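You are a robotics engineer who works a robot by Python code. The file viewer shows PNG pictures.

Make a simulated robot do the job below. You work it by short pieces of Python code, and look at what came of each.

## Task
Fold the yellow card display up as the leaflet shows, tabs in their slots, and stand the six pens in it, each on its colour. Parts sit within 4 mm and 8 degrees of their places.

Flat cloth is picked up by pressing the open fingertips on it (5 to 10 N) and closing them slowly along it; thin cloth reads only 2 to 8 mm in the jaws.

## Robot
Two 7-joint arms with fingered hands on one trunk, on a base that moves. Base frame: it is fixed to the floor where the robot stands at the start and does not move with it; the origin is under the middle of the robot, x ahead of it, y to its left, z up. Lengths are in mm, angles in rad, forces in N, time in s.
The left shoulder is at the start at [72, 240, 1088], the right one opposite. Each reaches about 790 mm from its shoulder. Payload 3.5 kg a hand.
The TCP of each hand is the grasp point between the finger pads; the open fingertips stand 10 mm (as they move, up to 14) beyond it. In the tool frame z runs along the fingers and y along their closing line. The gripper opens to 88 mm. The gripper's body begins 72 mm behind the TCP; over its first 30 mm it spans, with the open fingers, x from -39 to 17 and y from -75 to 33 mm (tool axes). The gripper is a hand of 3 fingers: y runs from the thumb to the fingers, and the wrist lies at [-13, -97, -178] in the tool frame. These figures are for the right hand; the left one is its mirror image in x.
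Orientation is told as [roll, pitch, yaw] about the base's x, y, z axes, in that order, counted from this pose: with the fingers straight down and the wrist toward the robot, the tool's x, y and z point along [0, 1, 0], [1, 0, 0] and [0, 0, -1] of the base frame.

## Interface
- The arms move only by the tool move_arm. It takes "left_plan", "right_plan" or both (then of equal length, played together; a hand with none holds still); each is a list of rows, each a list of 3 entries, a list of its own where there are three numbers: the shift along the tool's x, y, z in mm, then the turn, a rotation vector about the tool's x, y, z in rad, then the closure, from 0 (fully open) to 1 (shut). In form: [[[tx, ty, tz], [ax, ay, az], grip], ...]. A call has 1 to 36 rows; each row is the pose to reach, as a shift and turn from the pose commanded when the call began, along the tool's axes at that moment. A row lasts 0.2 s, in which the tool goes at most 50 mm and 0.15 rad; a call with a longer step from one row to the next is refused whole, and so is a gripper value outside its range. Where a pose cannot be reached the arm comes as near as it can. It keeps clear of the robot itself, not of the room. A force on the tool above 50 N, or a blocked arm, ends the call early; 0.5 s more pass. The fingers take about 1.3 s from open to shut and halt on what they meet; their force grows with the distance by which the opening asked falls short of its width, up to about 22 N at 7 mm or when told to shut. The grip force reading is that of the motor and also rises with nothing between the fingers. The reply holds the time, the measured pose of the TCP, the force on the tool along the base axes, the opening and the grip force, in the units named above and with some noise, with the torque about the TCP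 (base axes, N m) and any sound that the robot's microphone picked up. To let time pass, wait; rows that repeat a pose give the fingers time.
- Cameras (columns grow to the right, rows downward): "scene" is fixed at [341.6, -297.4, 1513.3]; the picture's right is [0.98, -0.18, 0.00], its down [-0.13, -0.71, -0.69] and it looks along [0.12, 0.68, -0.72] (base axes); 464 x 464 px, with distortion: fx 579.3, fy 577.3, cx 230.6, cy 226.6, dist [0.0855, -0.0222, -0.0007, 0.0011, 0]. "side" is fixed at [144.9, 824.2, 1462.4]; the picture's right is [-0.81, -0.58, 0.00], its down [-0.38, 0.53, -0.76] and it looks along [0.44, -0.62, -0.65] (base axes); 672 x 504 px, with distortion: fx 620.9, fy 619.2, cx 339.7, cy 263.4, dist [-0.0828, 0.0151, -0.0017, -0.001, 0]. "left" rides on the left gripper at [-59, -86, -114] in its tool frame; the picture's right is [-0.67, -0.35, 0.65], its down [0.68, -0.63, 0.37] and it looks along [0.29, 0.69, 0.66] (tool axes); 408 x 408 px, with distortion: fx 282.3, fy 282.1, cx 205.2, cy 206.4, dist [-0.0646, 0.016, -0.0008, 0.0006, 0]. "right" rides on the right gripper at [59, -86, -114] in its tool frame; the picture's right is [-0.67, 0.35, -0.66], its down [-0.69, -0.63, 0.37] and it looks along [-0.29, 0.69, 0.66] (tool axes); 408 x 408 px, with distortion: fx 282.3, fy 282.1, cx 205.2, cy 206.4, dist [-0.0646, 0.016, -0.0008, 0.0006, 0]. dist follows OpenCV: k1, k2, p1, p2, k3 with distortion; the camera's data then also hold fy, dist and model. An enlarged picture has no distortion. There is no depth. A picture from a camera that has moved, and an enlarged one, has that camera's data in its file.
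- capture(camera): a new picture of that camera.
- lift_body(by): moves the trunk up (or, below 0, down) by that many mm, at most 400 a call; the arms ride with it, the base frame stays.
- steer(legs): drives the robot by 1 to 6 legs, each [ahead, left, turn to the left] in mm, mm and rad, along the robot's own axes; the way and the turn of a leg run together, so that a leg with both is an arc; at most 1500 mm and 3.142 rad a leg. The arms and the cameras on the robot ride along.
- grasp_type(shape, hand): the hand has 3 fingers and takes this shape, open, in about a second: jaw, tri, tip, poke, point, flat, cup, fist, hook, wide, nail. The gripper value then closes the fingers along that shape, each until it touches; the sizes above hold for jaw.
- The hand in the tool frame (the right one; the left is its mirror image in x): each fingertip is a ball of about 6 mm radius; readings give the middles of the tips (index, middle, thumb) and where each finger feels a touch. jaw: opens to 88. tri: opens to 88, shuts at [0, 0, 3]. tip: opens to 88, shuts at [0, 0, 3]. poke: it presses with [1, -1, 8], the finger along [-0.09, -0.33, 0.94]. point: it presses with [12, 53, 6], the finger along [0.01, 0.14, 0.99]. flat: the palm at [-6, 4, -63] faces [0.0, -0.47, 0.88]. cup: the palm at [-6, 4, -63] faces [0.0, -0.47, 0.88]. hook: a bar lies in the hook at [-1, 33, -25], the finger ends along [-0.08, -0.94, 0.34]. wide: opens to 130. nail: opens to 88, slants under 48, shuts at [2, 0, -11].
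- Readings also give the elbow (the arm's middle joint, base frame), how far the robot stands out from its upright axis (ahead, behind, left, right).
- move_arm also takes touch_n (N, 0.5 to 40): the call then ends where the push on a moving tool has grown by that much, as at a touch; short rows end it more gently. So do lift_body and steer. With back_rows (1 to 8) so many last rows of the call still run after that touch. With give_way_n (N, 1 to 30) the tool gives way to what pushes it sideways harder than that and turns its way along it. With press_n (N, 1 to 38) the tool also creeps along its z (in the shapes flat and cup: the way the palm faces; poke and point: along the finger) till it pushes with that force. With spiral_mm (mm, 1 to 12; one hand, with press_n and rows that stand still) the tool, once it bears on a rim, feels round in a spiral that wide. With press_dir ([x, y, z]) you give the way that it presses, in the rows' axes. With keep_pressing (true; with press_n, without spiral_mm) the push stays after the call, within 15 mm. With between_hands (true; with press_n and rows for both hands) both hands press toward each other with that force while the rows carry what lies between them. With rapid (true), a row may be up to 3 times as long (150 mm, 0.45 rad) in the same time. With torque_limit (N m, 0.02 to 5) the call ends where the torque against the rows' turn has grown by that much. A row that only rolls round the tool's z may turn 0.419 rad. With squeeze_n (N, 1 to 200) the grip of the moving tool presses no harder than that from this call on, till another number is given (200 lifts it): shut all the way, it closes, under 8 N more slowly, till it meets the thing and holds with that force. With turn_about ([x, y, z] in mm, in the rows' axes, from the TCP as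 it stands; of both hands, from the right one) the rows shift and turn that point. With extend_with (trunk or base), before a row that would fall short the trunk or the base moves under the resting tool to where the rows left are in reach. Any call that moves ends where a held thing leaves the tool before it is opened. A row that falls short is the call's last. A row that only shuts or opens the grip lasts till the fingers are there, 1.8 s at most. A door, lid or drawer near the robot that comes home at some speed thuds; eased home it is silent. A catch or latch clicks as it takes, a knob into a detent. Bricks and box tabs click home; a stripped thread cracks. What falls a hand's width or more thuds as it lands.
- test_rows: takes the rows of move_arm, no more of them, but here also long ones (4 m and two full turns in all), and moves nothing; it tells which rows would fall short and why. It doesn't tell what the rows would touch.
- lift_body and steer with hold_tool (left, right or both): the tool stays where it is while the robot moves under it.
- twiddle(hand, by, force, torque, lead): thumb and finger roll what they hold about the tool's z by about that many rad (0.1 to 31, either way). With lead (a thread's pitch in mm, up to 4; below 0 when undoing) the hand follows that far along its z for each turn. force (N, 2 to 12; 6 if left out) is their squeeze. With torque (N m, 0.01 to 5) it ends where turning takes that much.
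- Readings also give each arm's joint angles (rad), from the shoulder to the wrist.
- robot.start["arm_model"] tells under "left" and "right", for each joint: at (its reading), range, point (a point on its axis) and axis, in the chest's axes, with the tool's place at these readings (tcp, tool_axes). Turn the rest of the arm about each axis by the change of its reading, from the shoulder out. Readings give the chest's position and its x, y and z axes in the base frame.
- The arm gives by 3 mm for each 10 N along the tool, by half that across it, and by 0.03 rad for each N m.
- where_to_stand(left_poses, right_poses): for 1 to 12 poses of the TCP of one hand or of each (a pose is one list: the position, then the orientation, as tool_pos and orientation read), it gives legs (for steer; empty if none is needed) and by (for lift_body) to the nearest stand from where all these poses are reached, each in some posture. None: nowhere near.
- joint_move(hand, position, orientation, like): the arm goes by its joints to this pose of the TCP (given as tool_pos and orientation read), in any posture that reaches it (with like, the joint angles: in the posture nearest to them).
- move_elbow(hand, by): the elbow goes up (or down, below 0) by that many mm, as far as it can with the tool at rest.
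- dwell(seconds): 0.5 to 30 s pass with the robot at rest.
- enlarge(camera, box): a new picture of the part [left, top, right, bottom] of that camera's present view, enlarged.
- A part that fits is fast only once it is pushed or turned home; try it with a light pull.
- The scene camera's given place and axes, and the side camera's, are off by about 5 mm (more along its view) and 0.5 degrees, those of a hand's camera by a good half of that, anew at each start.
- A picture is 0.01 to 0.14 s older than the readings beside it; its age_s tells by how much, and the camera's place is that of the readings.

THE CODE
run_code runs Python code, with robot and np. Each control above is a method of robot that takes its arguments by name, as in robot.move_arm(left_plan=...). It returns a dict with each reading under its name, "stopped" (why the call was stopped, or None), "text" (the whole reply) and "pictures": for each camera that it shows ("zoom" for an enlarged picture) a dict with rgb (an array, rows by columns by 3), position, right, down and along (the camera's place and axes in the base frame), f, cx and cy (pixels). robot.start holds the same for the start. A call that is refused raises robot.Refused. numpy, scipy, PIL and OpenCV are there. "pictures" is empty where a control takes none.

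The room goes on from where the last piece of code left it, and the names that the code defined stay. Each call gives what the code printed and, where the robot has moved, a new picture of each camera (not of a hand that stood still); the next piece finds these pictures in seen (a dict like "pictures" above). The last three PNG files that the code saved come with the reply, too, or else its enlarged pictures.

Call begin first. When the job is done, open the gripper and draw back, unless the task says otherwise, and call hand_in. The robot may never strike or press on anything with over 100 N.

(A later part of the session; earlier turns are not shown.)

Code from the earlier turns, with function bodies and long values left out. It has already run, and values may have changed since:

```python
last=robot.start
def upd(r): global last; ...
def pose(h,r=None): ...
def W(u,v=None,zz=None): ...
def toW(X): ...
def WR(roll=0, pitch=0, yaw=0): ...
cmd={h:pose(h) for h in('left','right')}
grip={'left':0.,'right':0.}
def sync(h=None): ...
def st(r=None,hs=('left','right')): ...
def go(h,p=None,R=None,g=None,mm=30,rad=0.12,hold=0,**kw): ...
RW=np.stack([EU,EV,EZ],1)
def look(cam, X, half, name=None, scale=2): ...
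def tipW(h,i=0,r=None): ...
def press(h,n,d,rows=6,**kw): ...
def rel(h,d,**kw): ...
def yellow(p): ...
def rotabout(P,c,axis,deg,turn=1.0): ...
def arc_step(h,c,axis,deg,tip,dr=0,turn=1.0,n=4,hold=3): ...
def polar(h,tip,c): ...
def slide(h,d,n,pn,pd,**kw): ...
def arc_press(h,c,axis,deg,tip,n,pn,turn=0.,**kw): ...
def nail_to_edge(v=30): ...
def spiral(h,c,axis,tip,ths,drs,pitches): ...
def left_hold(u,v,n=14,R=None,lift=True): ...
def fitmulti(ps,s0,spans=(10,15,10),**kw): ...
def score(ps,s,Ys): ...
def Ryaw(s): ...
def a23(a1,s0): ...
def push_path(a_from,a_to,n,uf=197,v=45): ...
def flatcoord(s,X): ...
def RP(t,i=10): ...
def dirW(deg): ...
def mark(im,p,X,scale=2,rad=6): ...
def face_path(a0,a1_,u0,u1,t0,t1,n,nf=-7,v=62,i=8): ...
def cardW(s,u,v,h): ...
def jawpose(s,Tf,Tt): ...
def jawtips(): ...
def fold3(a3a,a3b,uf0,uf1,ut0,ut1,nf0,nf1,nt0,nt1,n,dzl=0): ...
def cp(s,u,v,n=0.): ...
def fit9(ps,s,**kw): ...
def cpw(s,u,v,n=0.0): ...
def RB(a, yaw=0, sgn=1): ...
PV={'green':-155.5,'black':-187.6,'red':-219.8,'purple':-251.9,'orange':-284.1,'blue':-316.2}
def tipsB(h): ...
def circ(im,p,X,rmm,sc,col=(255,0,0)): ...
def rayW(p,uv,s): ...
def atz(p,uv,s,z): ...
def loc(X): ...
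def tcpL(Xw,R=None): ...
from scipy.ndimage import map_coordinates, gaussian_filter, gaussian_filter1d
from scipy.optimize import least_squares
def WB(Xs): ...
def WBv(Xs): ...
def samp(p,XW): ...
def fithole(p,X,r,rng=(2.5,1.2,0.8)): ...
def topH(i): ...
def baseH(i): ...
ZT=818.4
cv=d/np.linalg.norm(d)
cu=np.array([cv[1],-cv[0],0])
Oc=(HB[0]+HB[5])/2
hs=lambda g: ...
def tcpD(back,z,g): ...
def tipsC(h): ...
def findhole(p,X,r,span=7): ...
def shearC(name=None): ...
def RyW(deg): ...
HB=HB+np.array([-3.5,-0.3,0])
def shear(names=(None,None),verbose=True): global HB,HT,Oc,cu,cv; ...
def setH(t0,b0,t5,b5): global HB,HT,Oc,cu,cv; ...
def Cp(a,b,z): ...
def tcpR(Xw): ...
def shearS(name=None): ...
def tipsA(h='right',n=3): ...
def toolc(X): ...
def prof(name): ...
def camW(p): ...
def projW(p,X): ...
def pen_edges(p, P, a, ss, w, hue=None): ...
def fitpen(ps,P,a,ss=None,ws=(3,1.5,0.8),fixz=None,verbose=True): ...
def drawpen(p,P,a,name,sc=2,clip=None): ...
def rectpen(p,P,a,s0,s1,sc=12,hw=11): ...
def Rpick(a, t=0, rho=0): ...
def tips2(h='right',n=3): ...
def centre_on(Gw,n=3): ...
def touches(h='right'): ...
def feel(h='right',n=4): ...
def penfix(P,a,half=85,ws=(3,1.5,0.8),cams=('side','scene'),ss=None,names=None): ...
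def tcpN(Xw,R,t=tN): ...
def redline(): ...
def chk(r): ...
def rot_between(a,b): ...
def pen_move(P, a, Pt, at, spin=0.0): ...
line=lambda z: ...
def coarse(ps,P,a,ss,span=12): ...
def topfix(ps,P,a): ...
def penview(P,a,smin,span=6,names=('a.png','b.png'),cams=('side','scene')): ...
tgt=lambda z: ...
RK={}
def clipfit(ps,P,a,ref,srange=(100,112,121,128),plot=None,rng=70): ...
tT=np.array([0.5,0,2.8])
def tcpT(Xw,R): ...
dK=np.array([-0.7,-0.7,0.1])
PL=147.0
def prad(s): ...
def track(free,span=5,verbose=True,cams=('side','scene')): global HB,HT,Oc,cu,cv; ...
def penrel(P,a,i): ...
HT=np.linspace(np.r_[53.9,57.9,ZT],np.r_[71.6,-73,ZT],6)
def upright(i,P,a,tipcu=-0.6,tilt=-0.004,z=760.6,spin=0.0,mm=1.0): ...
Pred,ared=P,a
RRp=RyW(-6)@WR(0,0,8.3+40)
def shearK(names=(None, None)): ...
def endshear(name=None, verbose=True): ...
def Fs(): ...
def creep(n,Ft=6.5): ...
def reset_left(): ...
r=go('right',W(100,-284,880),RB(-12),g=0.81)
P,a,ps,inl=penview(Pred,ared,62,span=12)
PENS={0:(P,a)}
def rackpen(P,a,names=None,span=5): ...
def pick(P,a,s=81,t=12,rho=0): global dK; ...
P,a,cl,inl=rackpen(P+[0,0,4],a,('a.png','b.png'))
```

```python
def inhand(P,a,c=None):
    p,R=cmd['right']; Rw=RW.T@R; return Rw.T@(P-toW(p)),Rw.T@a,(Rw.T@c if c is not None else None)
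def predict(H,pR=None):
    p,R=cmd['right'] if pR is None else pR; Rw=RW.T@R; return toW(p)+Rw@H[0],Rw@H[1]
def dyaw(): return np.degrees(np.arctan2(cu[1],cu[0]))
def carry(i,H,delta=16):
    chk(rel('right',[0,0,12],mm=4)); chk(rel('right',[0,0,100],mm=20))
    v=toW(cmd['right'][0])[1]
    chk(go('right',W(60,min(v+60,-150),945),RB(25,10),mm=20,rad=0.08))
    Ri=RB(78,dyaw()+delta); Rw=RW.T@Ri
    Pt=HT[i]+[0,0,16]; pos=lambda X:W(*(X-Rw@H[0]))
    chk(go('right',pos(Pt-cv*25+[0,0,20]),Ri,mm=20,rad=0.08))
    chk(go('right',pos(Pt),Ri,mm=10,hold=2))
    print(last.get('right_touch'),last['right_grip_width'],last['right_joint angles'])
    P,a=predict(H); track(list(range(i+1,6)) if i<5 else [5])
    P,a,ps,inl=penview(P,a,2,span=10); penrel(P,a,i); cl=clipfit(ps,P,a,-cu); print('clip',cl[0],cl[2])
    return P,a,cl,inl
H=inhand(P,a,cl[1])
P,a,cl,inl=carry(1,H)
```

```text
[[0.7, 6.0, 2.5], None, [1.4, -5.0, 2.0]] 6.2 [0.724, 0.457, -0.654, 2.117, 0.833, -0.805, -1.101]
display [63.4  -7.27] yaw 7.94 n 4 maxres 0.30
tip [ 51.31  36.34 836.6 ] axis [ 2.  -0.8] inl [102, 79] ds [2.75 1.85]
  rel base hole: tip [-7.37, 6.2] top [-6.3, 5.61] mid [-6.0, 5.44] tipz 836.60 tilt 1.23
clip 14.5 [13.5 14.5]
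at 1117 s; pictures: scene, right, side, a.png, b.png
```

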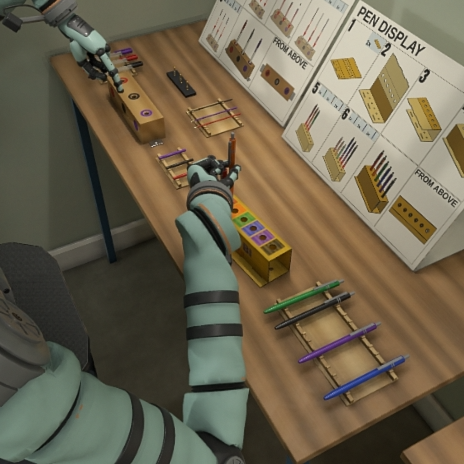

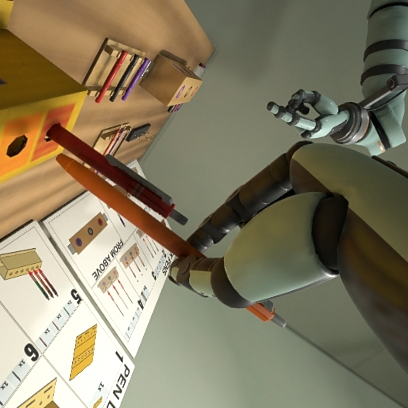

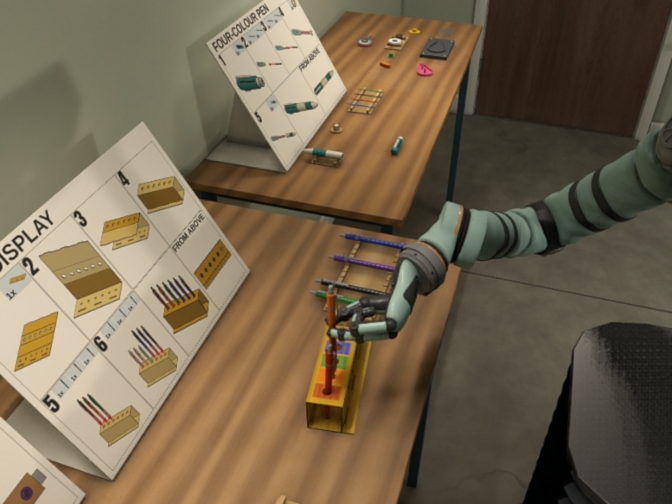

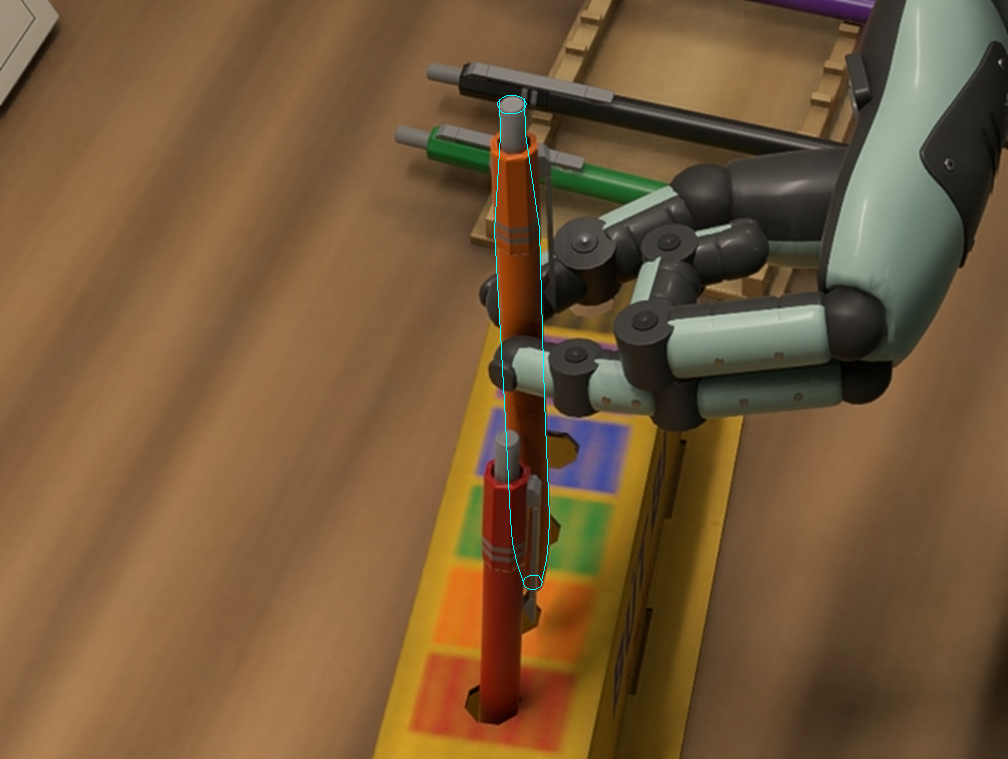

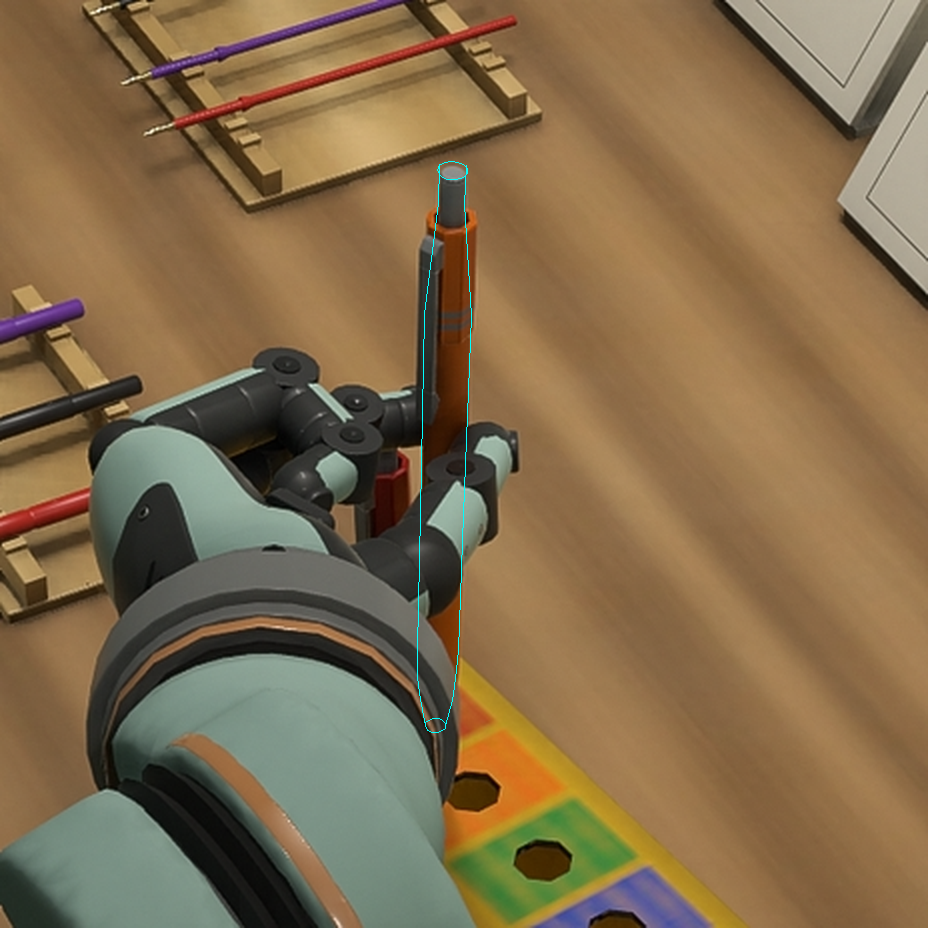

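```python
def hole_line(i):
    at=HT[i]-HB[i]; at/=np.linalg.norm(at)
    return (lambda z: HB[i]+at*(z-HB[i][2])/at[2]),at
def offs(P,a,i):
    f=lambda z:(P+a*(z-P[2])/a[2])
    return np.linalg.norm((f(ZT)-HT[i])[:2]),np.linalg.norm((f(762)-HB[i])[:2])
def step(i,P,a,z,spin=0.0,mm=5,lateral_first=True,names=('a.png','b.png')):
    ln,at=hole_line(i)
    p0,R0=pen_move(P,a,ln(P[2]),at); p1,R1=pen_move(P,a,ln(z),at,spin)
    if lateral_first: chk(go('right',p0,R0,mm=3,rad=0.02))
    chk(go('right',p1,R1,mm=mm,rad=0.04,hold=2,**({'touch_n':4} if z<820 else {})))
    track(list(range(i+1,6)) if i<5 else [5],span=3,verbose=False) if i<5 else track5()
    P,a,ps,inl=penview(ln(z),at,max(2,822-z),span=5,names=names); penrel(P,a,i)
    cl=clipfit(ps,P,a,-cu); print('  clip',cl[0],cl[2],'touch',last.get('right_touch'),'F',Fs()[1],'disp',Oc[:2].round(2),round(dyaw(),2))
    return P,a,cl,inl
P,a,cl,inl=step(1,P,a,825)
if max(offs(P,a,1))<2.5 and min(inl)>35:
    P,a,cl,inl=step(1,P,a,790)
```

```text
tip [ 58.27  30.86 824.88] axis [-1.5  1.7] inl [90, 89] ds [ 0.35 -0.6 ]
  rel base hole: tip [1.0, -2.19] top [0.27, -1.1] mid [0.07, -0.8] tipz 824.88 tilt 1.31
  clip 14.5 [34. 15.] touch [[0.8, 5.0, 4.0], None, [0.6, -5.6, 2.2]] F [0.2, -0.3, 0.6] disp [63.4  -7.27] 7.94
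tip [ 59.01  31.49 789.28] axis [-1.5 -0.2] inl [91, 58] ds [-0.45 -1.  ]
  rel base hole: tip [1.44, -0.44] top [0.57, -0.46] mid [0.33, -0.46] tipz 789.28 tilt 0.87
  clip 14.5 [34.  14.5] touch [[1.8, 4.5, 3.8], None, [0.4, -4.7, 2.0]] F [1.0, -0.0, 0.5] disp [63.4  -7.28] 7.95
at 1122 s; pictures: scene, right, side, a.png, b.png
```

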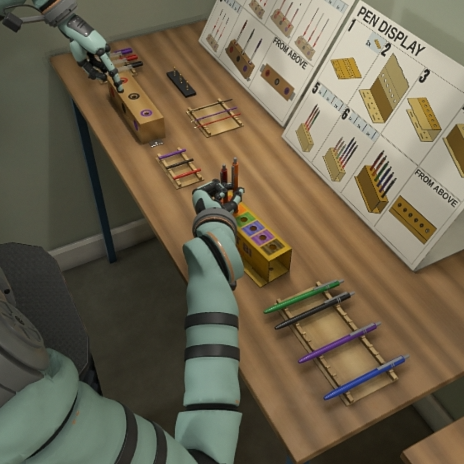

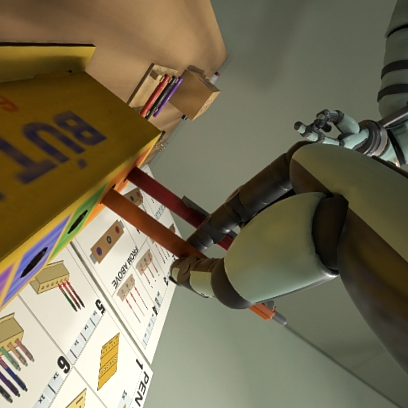

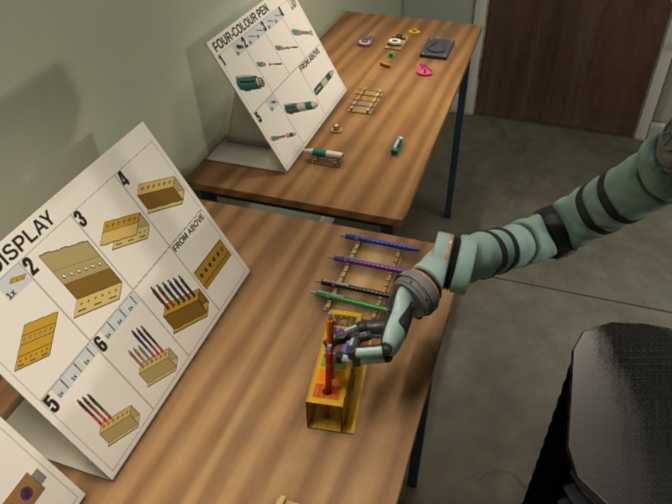

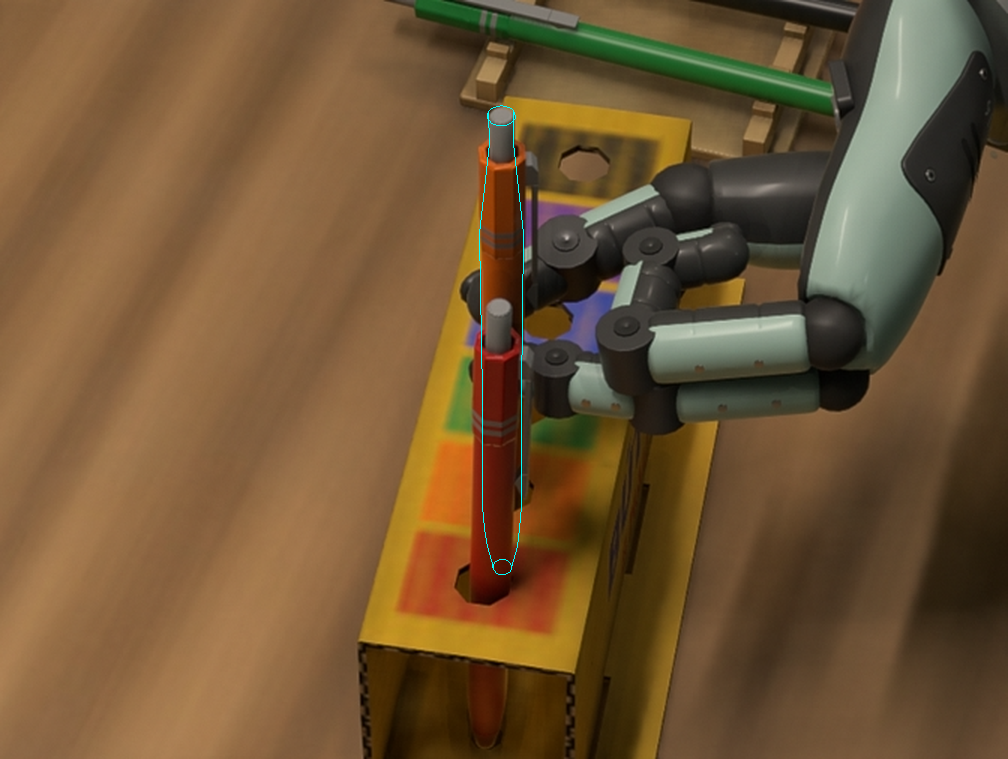

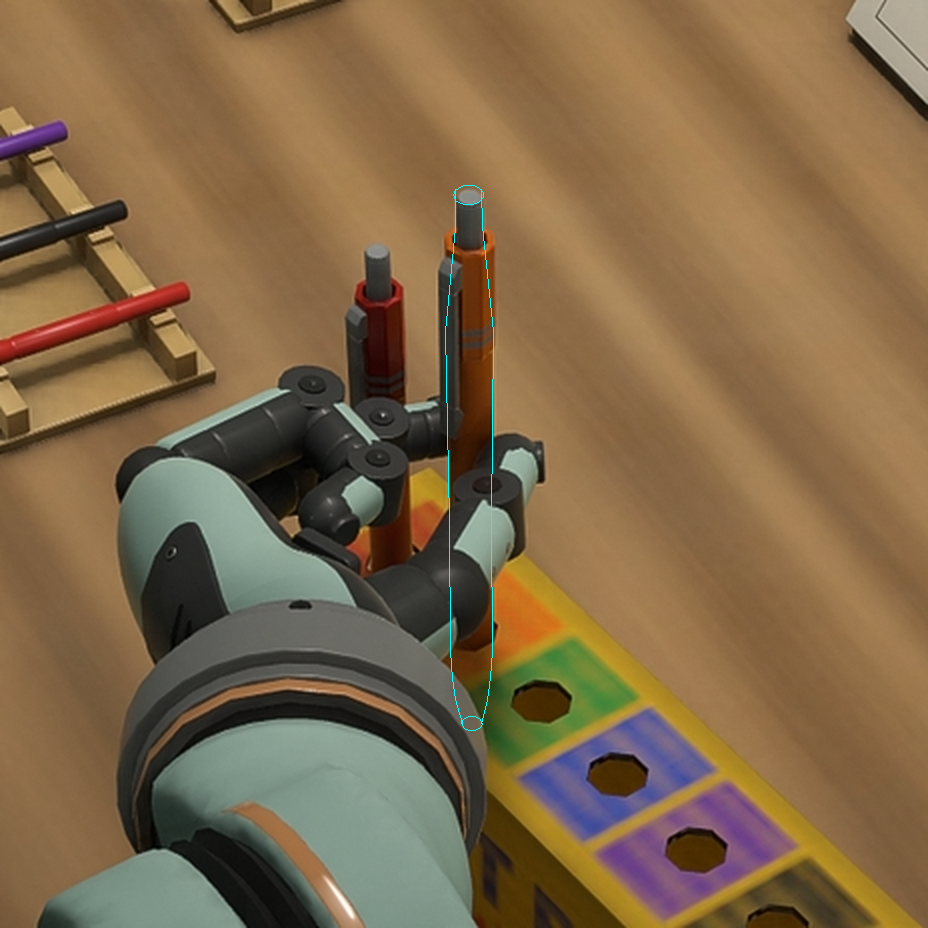

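```python
CUR=[None]
def unocc(p,X):
    C=camW(p); ok=np.ones(len(X),bool)
    for j,(Pj,aj) in PENS.items():
        if j==CUR[0]: continue
        S=Pj+np.arange(56,148,1.5)[:,None]*aj
        d=X-C; L=np.linalg.norm(d,axis=1); d=d/L[:,None]; t=(S-C)@d.T
        dist=np.linalg.norm((S-C)[:,None,:]-t[...,None]*d[None],axis=2)
        rr=np.where(np.arange(56,148,1.5)>137,2.6,np.where(np.arange(56,148,1.5)>90,7.3,4.4))[:,None]
        ok&=~((dist<rr+5.5)&(t<L[None]-3)).any(0)
    return ok
_pen_edges0=pen_edges if '_pen_edges0' not in globals() else _pen_edges0
def pen_edges(p,P,a,ss,w,hue=None):
    ss=np.asarray(ss,float); ss=ss[unocc(p,P+ss[:,None]*a)]
    return _pen_edges0(p,P,a,ss,w) if len(ss) else []
def coarse(ps,P,a,ss0,span=12):
    planes=[]; ss0=np.asarray(ss0,float)
    for p in ps:
        ss=ss0[unocc(p,P+ss0[:,None]*a)]
        C=camW(p); X=P+ss[:,None]*a; n=np.cross(a,X-C); n/=np.linalg.norm(n,axis=1)[:,None]
        t=np.arange(-span-7,span+7,0.2); I=np.sqrt(samp(p,X[:,None,:]+n[:,None,:]*t[None,:,None])+4)
        g=gaussian_filter1d(I,1.5,axis=1,order=1,mode='nearest'); m=np.minimum(np.linalg.norm(g-0.6*g.mean(2,keepdims=True),axis=2),0.3)
        o=np.arange(-span,span+.01,0.3); w=(ss-ss[0])/(ss[-1]-ss[0])
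        O=o[:,None,None]*(1-w)+o[None,:,None]*w; j=np.arange(len(ss)); r=prad(ss)
        ix=lambda T:np.clip(np.round((T-t[0])/0.2).astype(int),0,len(t)-1)
        A_,B_=m[j,ix(O-r)],m[j,ix(O+r)]; S=(A_+B_+2*np.minimum(A_,B_)).sum(2)
        k0,k1=np.unravel_index(S.argmax(),S.shape)
        planes.append((C,X[0]+n[0]*o[k0],X[-1]+n[-1]*o[k1]))
    ends=[]
    for s in (ss0[0],ss0[-1]):
        A=[a];b=[a@(P+a*s)]
        for C,Q0,Q1 in planes:
            nn=np.cross(Q0-C,Q1-C); nn/=np.linalg.norm(nn); A.append(nn); b.append(nn@C)
        ends.append(np.linalg.lstsq(np.array(A),np.array(b),rcond=None)[0])
    a2=ends[1]-ends[0]; a2/=np.linalg.norm(a2)
    return ends[0]-a2*ss0[0],a2
def penview(P,a,smin,span=6,names=('a.png','b.png'),cams=('side','scene')):
    ps=[look(cam,W(*(P+a*(smin+147)/2)),max(60,(147-smin)*0.55+12)*(1.2 if cam=='side' else 1)) for cam in cams]
    ss=np.r_[np.arange(smin,109,1.0),np.arange(140.5,146.1,0.4)]
    P,a=coarse(ps,P,a,ss,span)
    P,a,inl=fitpen(ps,P,a,ss=ss,ws=(1,0.7),verbose=False)
    ds=topfix(ps,P,a); 
    if np.ptp(ds)<1.2: P=P+a*ds.mean()
    print('tip',P.round(2),'axis',(a*100).round(1)[:2],'inl',inl,'ds',ds.round(2))
    if names:
        for p,nm,cam in zip(ps,names,cams): drawpen(p,P,a,nm,1.5 if cam=='side' else 2)
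    return P,a,ps,inl
CUR[0]=1
P,a,ps,inl=penview(P,a,32,span=4,names=None); penrel(P,a,1)
P,a,cl,inl=step(1,P,a,766)
```

```text
tip [ 58.76  31.1  789.24] axis [-1.3 -0. ] inl [42, 81] ds [ 0.25 -0.3 ]
  rel base hole: tip [1.08, -0.84] top [0.33, -0.75] mid [0.13, -0.73] tipz 789.24 tilt 0.75
tip [ 55.12  42.17 766.38] axis [ 0.2 -7.2] inl [28, 59] ds [ 0.4 -0. ]
  rel base hole: tip [-1.32, 10.97] top [-1.79, 6.89] mid [-1.92, 5.75] tipz 766.38 tilt 4.11
  clip 29.5 [31.5 29.5] touch [[1.6, 4.9, 2.9], None, [0.9, -5.5, 1.9]] F [0.6, -0.4, 0.4] disp [63.37 -7.2 ] 7.92
at 1124 s; pictures: scene, right, side, a.png, b.png
```

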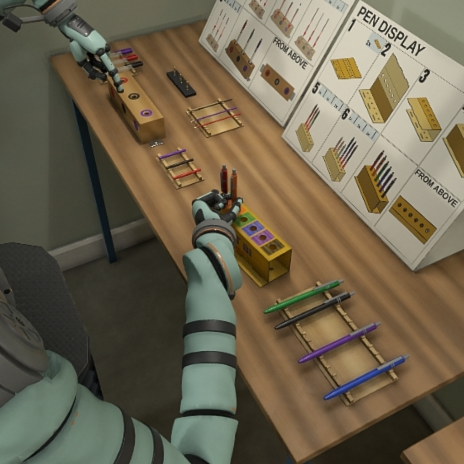

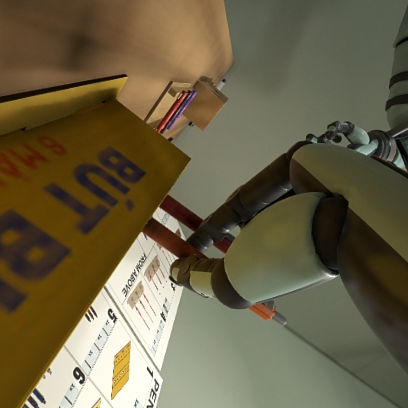

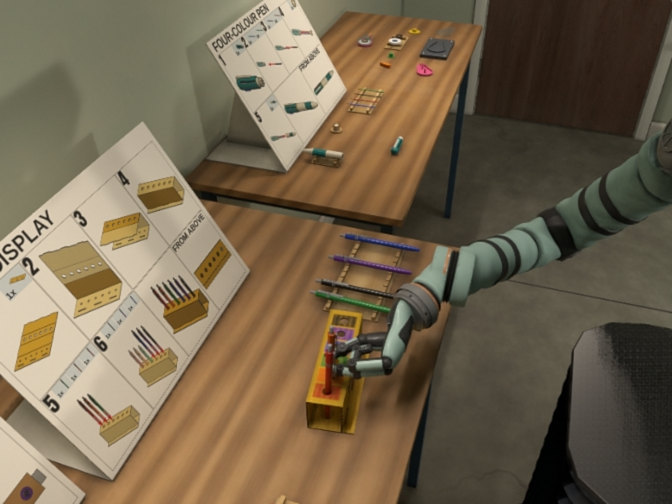

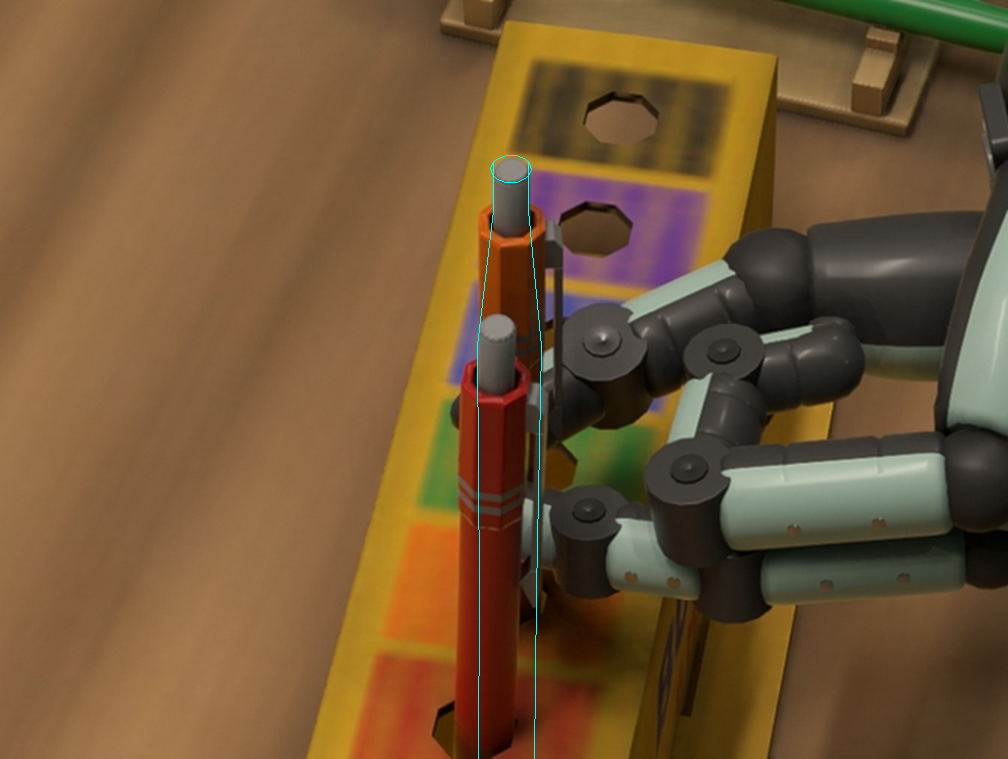

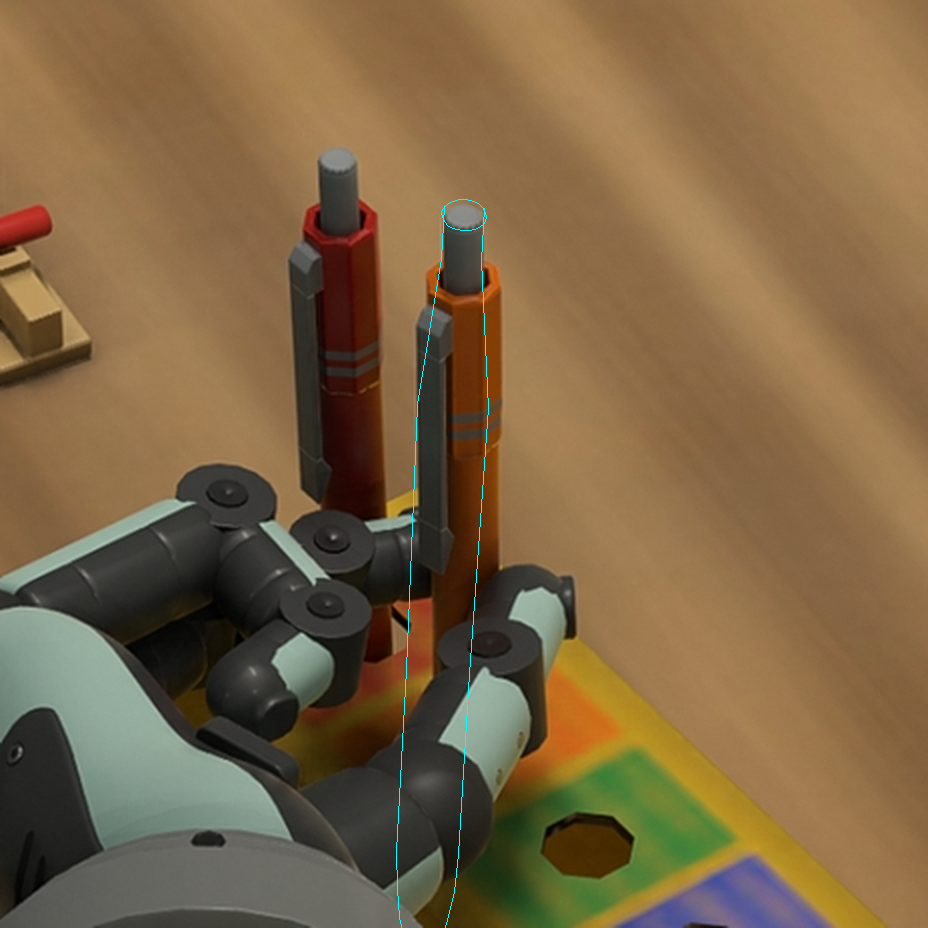

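```python
def toprim(p,P,a,w=2.5):
    C=camW(p); d=C-(P+a*PL); d/=np.linalg.norm(d); ct=d@a/np.sqrt(1-(d@a)**2)
    n=np.cross(a,d); n/=np.linalg.norm(n)
    s=PL+2.3*ct+np.arange(-w*0.7,w+1,0.05)
    I=sum(np.sqrt(samp(p,P+s[:,None]*a+n*k)+4) for k in (-0.5,0,0.5))/3
    g=gaussian_filter1d(I,5,axis=0,order=1,mode='nearest'); m=np.linalg.norm(g-0.75*g.mean(1,keepdims=True),axis=1)
    return C,P+a*(s[m.argmax()]-2.3*ct),np.cross(d,n)
def fitpen2(ps,P,a,smin,sig=0.006,ws=(2.0,1.0,0.7)):
    P=np.array(P,float); a0=np.array(a,float); a=a0.copy()
    ss=np.r_[np.arange(smin,109,1.0),np.arange(140.5,146.1,0.4)]
    # first bring the clicker into place by a pure shift
    for it,w in enumerate((3.0,)+tuple(ws)):
        E=[pen_edges(p,P,a,ss[ss>140] if it==0 else ss,w) for p in ps]; A=sum(E,[])
        s_=np.array([e[0] for e in A]); sd=np.array([e[1] for e in A]); C=np.array([e[2] for e in A]); Q=np.array([e[3] for e in A])
        RM_=[toprim(p,P,a) for p in ps] if it>0 else []
        def mk(x):
            aa=a+np.r_[x[3:],0]; aa/=np.linalg.norm(aa); return P+a*PL+x[:3]-aa*PL,aa
        def f(x):
            P0,aa=mk(x); n=np.cross(aa,Q-C); n/=np.linalg.norm(n,axis=1)[:,None]
            r1=((Q-P0)*n).sum(1)-sd*prad(s_)
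            r2=np.repeat([(P0+aa*PL-T)@m for _,T,m in RM_],6)*0.6
            return np.r_[r1,r2,np.repeat((aa-a0)[:2]/(sig if it else 1e-4)*0.1,8),0.02*x[:3]]
        so=least_squares(f,np.zeros(5),loss='cauchy',f_scale=0.25 if w>1 else 0.15,x_scale=[1,1,1,0.01,0.01]); P,a=mk(so.x)
    res=so.fun; k=0; inl=[]
    for e in E: inl.append(int((abs(res[k:k+len(e)])<0.3).sum())); k+=len(e)
    return P,a,inl,res[k:k+12:6]/0.6
def penview2(P,a,smin,names=('a.png','b.png'),sig=0.006):
    ps=[look(cam,W(*(P+a*(smin+147)/2)),max(60,(147-smin)*0.55+12)*(1.2 if cam=='side' else 1)) for cam in ('side','scene')]
    P,a,inl,rt=fitpen2(ps,P,a,smin,sig)
    print('tip',P.round(2),'axis',(a*100).round(1)[:2],'inl',inl,'top res',rt.round(2))
    if names:
        for p,nm,sc in zip(ps,names,(1.5,2)): drawpen(p,P,a,nm,sc)
    return P,a,ps,inl
ln,at=hole_line(1)
P,a,ps,inl=penview2(ln(766),at,58); penrel(P,a,1); cl=clipfit(ps,P,a,-cu); print(cl[0],cl[2])
```

```text
tip [ 56.99  31.7  765.98] axis [-1.1 -0. ] inl [28, 71] top res [-0.08  0.07]
  rel base hole: tip [-0.91, -0.06] top [-1.53, 0.03] mid [-1.71, 0.05] tipz 765.98 tilt 0.63
14.0 [12.5 14. ]
at 1124 s; pictures: a.png, b.png
```

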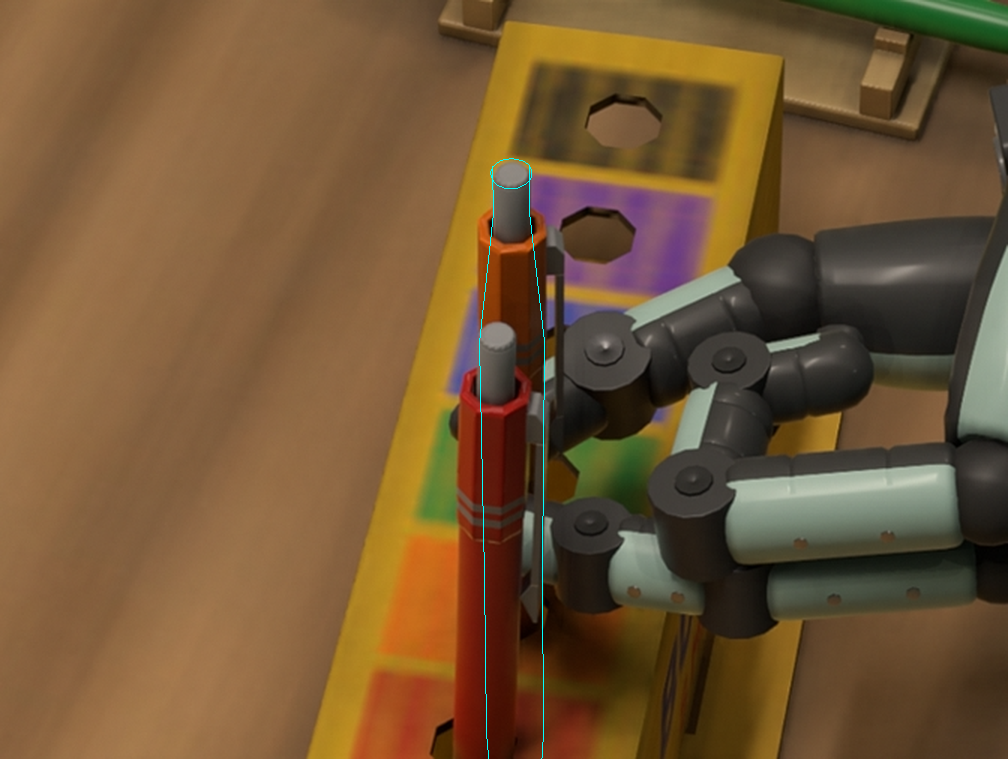

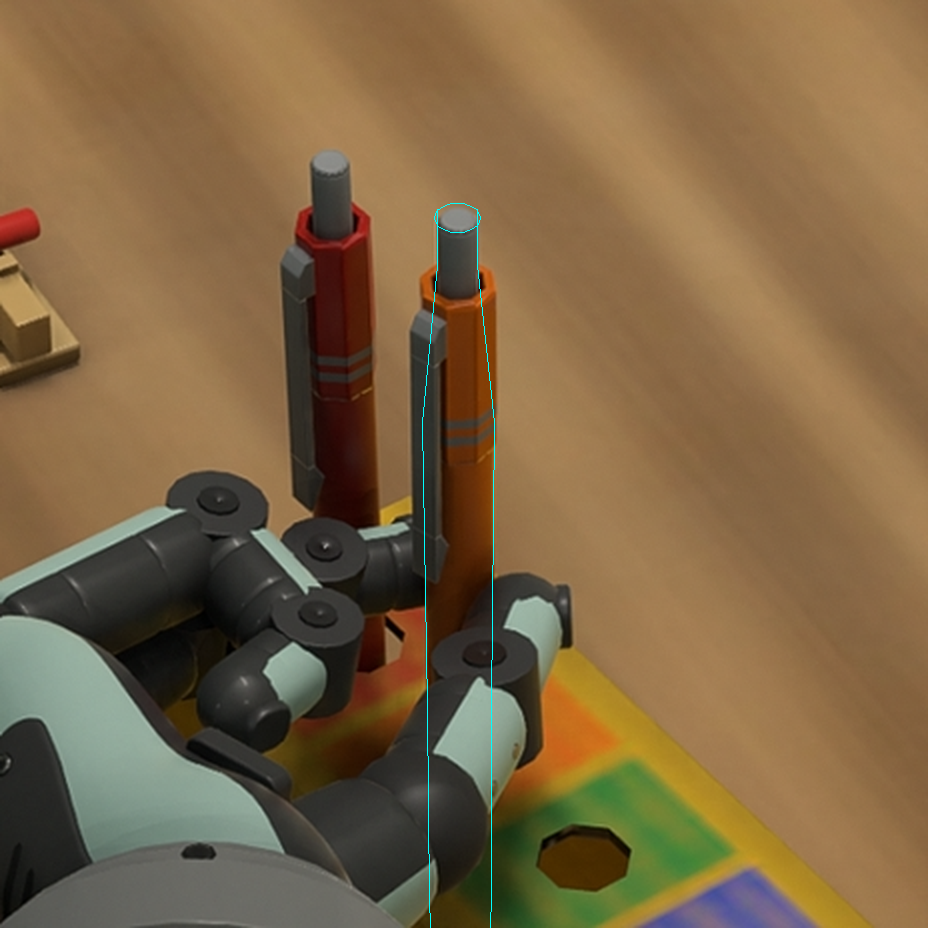

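```python
def track5():
    return track([5],span=3,verbose=False)
def step(i,P,a,z,spin=0.0,mm=5,lateral_first=True,names=('a.png','b.png'),sig=0.006):
    ln,at=hole_line(i)
    p0,R0=pen_move(P,a,ln(P[2]),at); p1,R1=pen_move(P,a,ln(z),at,spin)
    if lateral_first: chk(go('right',p0,R0,mm=3,rad=0.02))
    chk(go('right',p1,R1,mm=mm,rad=0.04,hold=2,**({'touch_n':4} if z<820 else {})))
    if i<5: track(list(range(i+1,6)),span=3,verbose=False)
    if z>780: P,a,ps,inl=penview(ln(z),at,max(2,822-z),span=5,names=names)
    else: P,a,ps,inl=penview2(ln(z),at,822-z,names=names,sig=sig)
    penrel(P,a,i)
    cl=clipfit(ps,P,a,-cu); print('  clip',cl[0],cl[2],'touch',last.get('right_touch'),'F',Fs()[1],'disp',Oc[:2].round(2),round(dyaw(),2))
    return P,a,cl,inl
P,a,cl,inl=step(1,P,a,760.8,mm=1.5)
if P[2]<761.6 and max(offs(P,a,1))<2:
    P,a,cl,inl=step(1,P,a,760.6,spin=2.0-cl[0],lateral_first=False)
```

```text
tip [ 58.11  31.87 760.26] axis [-0.5 -0.3] inl [28, 65] top res [-0.2   0.15]
  rel base hole: tip [0.17, -0.03] top [-0.12, -0.19] mid [-0.2, -0.23] tipz 760.26 tilt 0.33
  clip 14.0 [35.  13.5] touch [[1.1, 5.4, 3.3], None, [0.9, -4.9, 1.5]] F [0.4, 0.1, -0.5] disp [63.37 -7.2 ] 7.93
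tip [ 58.4   32.02 760.59] axis [-1.  -0.1] inl [28, 70] top res [-0.11  0.1 ]
  rel base hole: tip [0.48, 0.07] top [-0.08, 0.11] mid [-0.24, 0.12] tipz 760.59 tilt 0.57
  clip 1.0 [-9.  1.] touch [[0.3, 4.9, 3.7], None, [0.7, -4.9, 1.6]] F [0.3, -0.1, 0.0] disp [63.38 -7.2 ] 7.93
at 1128 s; pictures: scene, right, side, a.png, b.png
```

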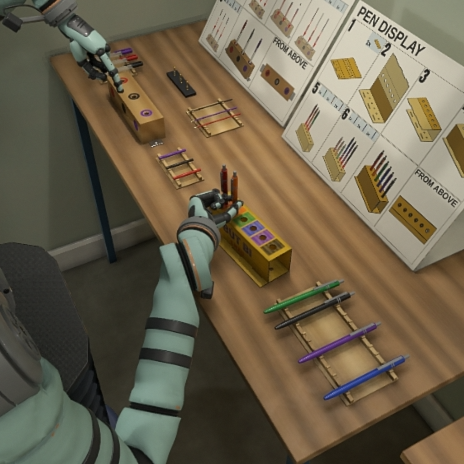

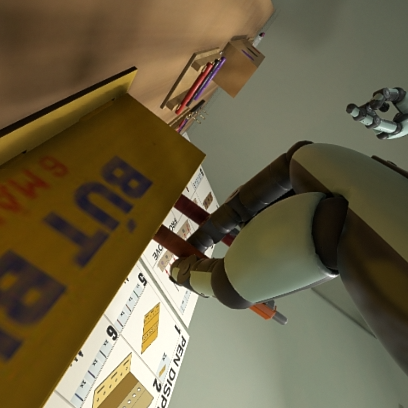

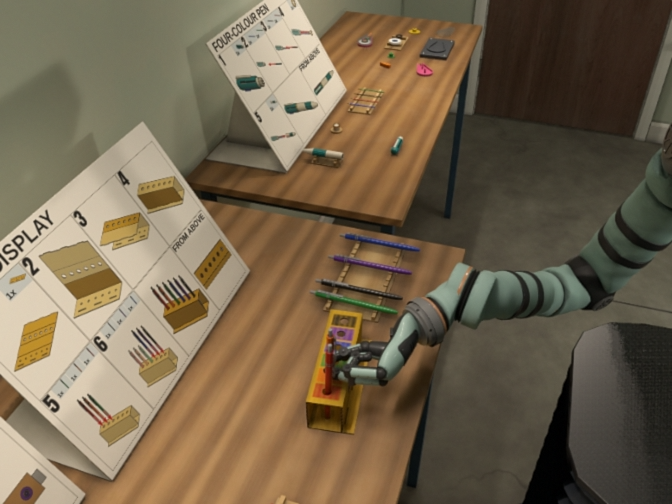

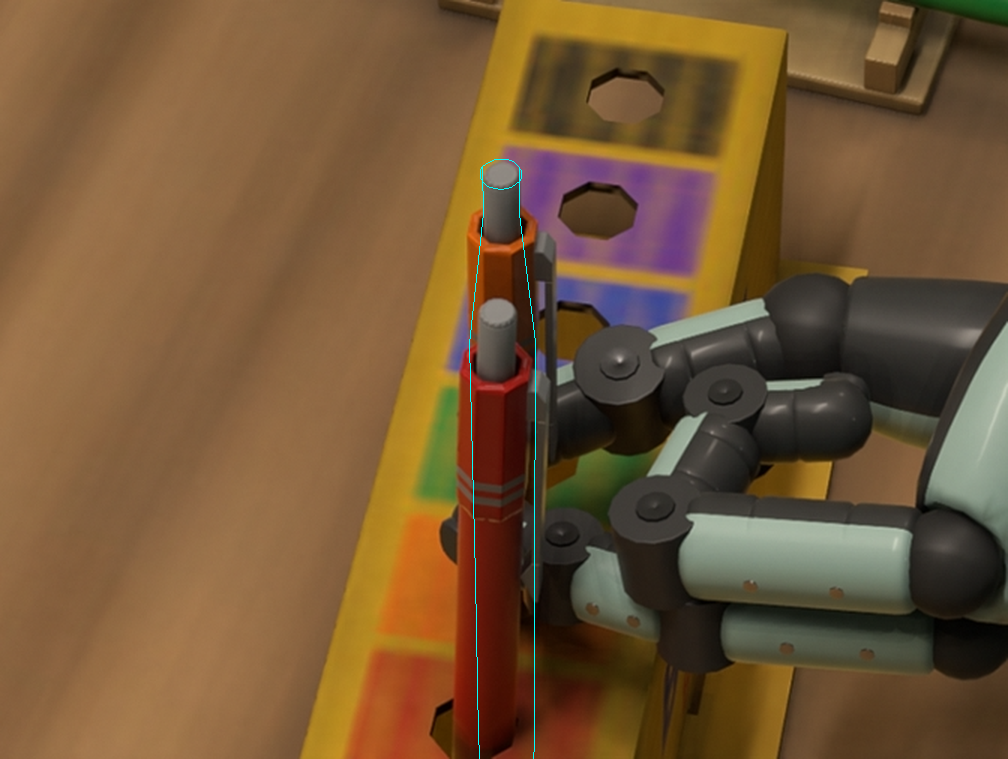

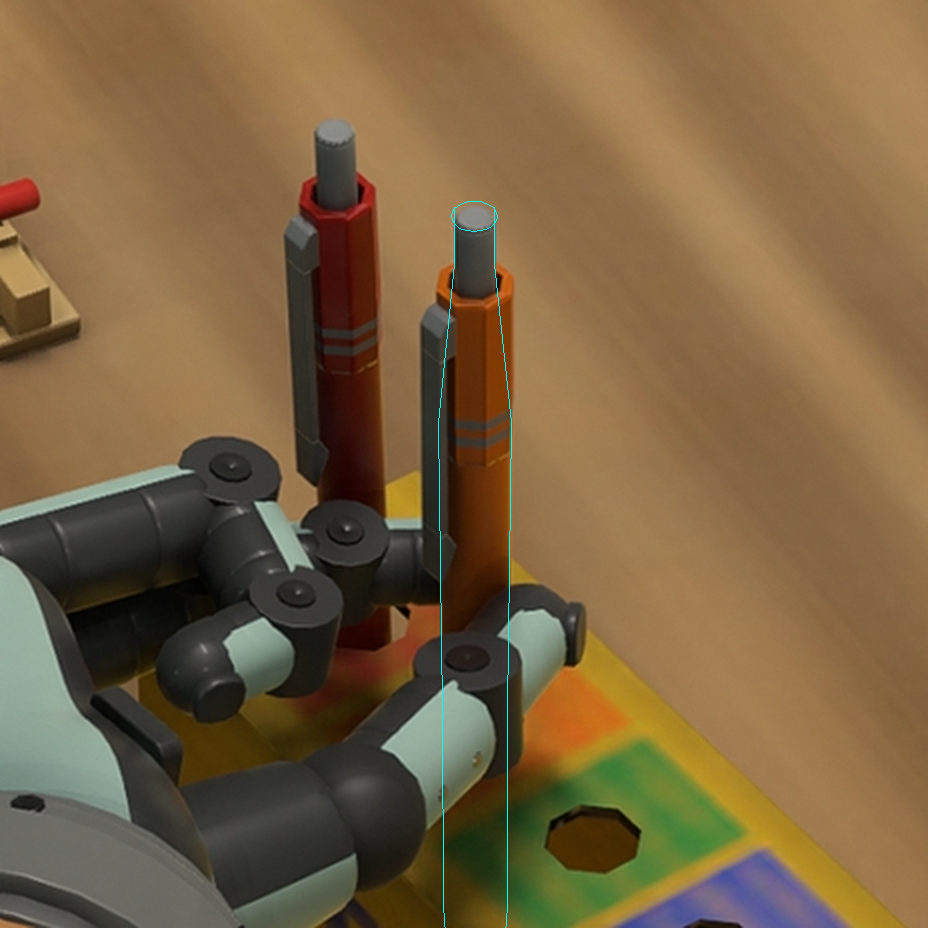

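```python
def release(i,P,a):
    r=go('right',g=0.84,hold=3); print(last.get('right_touch'),last['right_grip_width'],last['right_fingertips'])
    p,R=cmd['right']; zW=RW.T@R[:,2]; zh=zW*[1,1,0]; zh/=np.linalg.norm(zh)
    chk(rel('right',-zh*28,mm=4))
    chk(rel('right',-zh*25+[0,0,40]-cv*15,mm=15))
    p=toW(cmd['right'][0])
    chk(go('right',W(0,min(p[1]-90,-130),935),RB(45,5),g=0.81))
    PENS[i]=(P,a); CUR[0]=None
def survey(idx,names=None):
    if max(PENS)<5: track(list(range(max(PENS)+1,6)),span=4)
    for j in idx:
        CUR[0]=j; P0=np.r_[(HB[j]+cu*0.4)[:2],760.2]; a0=np.array([0,0,1.])-0.035*cu; a0/=np.linalg.norm(a0)
        ps=[look(cam,W(*(P0+a0*103)),62*(1.2 if cam=='side' else 1)) for cam in ('side','scene')]
        P1,a1=coarse(ps,P0,a0,np.r_[np.arange(62,109,1.0),np.arange(140.5,146.1,0.4)],9)
        E=P1+a1*PL; E[2]=907.1; a0=E-P0; a0/=np.linalg.norm(a0)
        P,a,inl,rt=fitpen2(ps,E-a0*PL,a0,62,sig=0.012)
        print(j,'inl',inl,rt.round(2)); penrel(P,a,j); cl=clipfit(ps,P,a,-cu); print('  clip',cl[0],cl[2]); PENS[j]=(P,a)
        if names and j==idx[-1]:
            for p,nm,sc in zip(ps,names,(1.5,2)): drawpen(p,P,a,nm,sc)
    CUR[0]=None
release(1,P,a)
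chk(go('right',W(95,PV['green']-40,890),RB(-12),hold=1)); st(hs=('right',))
survey([0,1],('a.png','b.png'))
P,a,cl,inl=rackpen(*RK['green'])
```

```text
None 13.6 [[1.7, 13.0, 3.7], [-7.4, -3.6, -39.8], [-0.1, -12.6, 1.8]]
t 1136.0 stopped: None
  right [  95.27 -197.83  890.1 ] [12.03 -0.23 90.05] F [-0.08  1.07 -0.1 ] w 16.0 gf 0.1 elb [-109. -407.  978.] q [1.131, 0.775, -0.45, 1.363, 2.407, -2.1, -0.101]
  >> right joints allow a turn about the tool's z of: [3.142, -0.524]
display [63.38 -7.2 ] yaw 7.93 n 5 maxres 0.80
0 inl [95, 98] [-0.13  0.1 ]
  rel base hole: tip [0.6, -0.54] top [-1.63, 0.19] mid [-2.26, 0.39] tipz 760.03 tilt 2.37
  clip 2.0 [5.  0.5]
1 inl [28, 98] [-0.1   0.09]
  rel base hole: tip [0.62, -0.07] top [-1.73, 0.03] mid [-2.39, 0.05] tipz 760.14 tilt 2.36
  clip 3.0 [8.5 2. ]
pen tip [  10.69 -152.92  776.33] axis [ 1.   -0.03  0.  ] inl [103, 136] med 0.05
clip -8.5 [-9.  -8.5]
at 1136 s; pictures: scene, right, side, a.png, b.png
```

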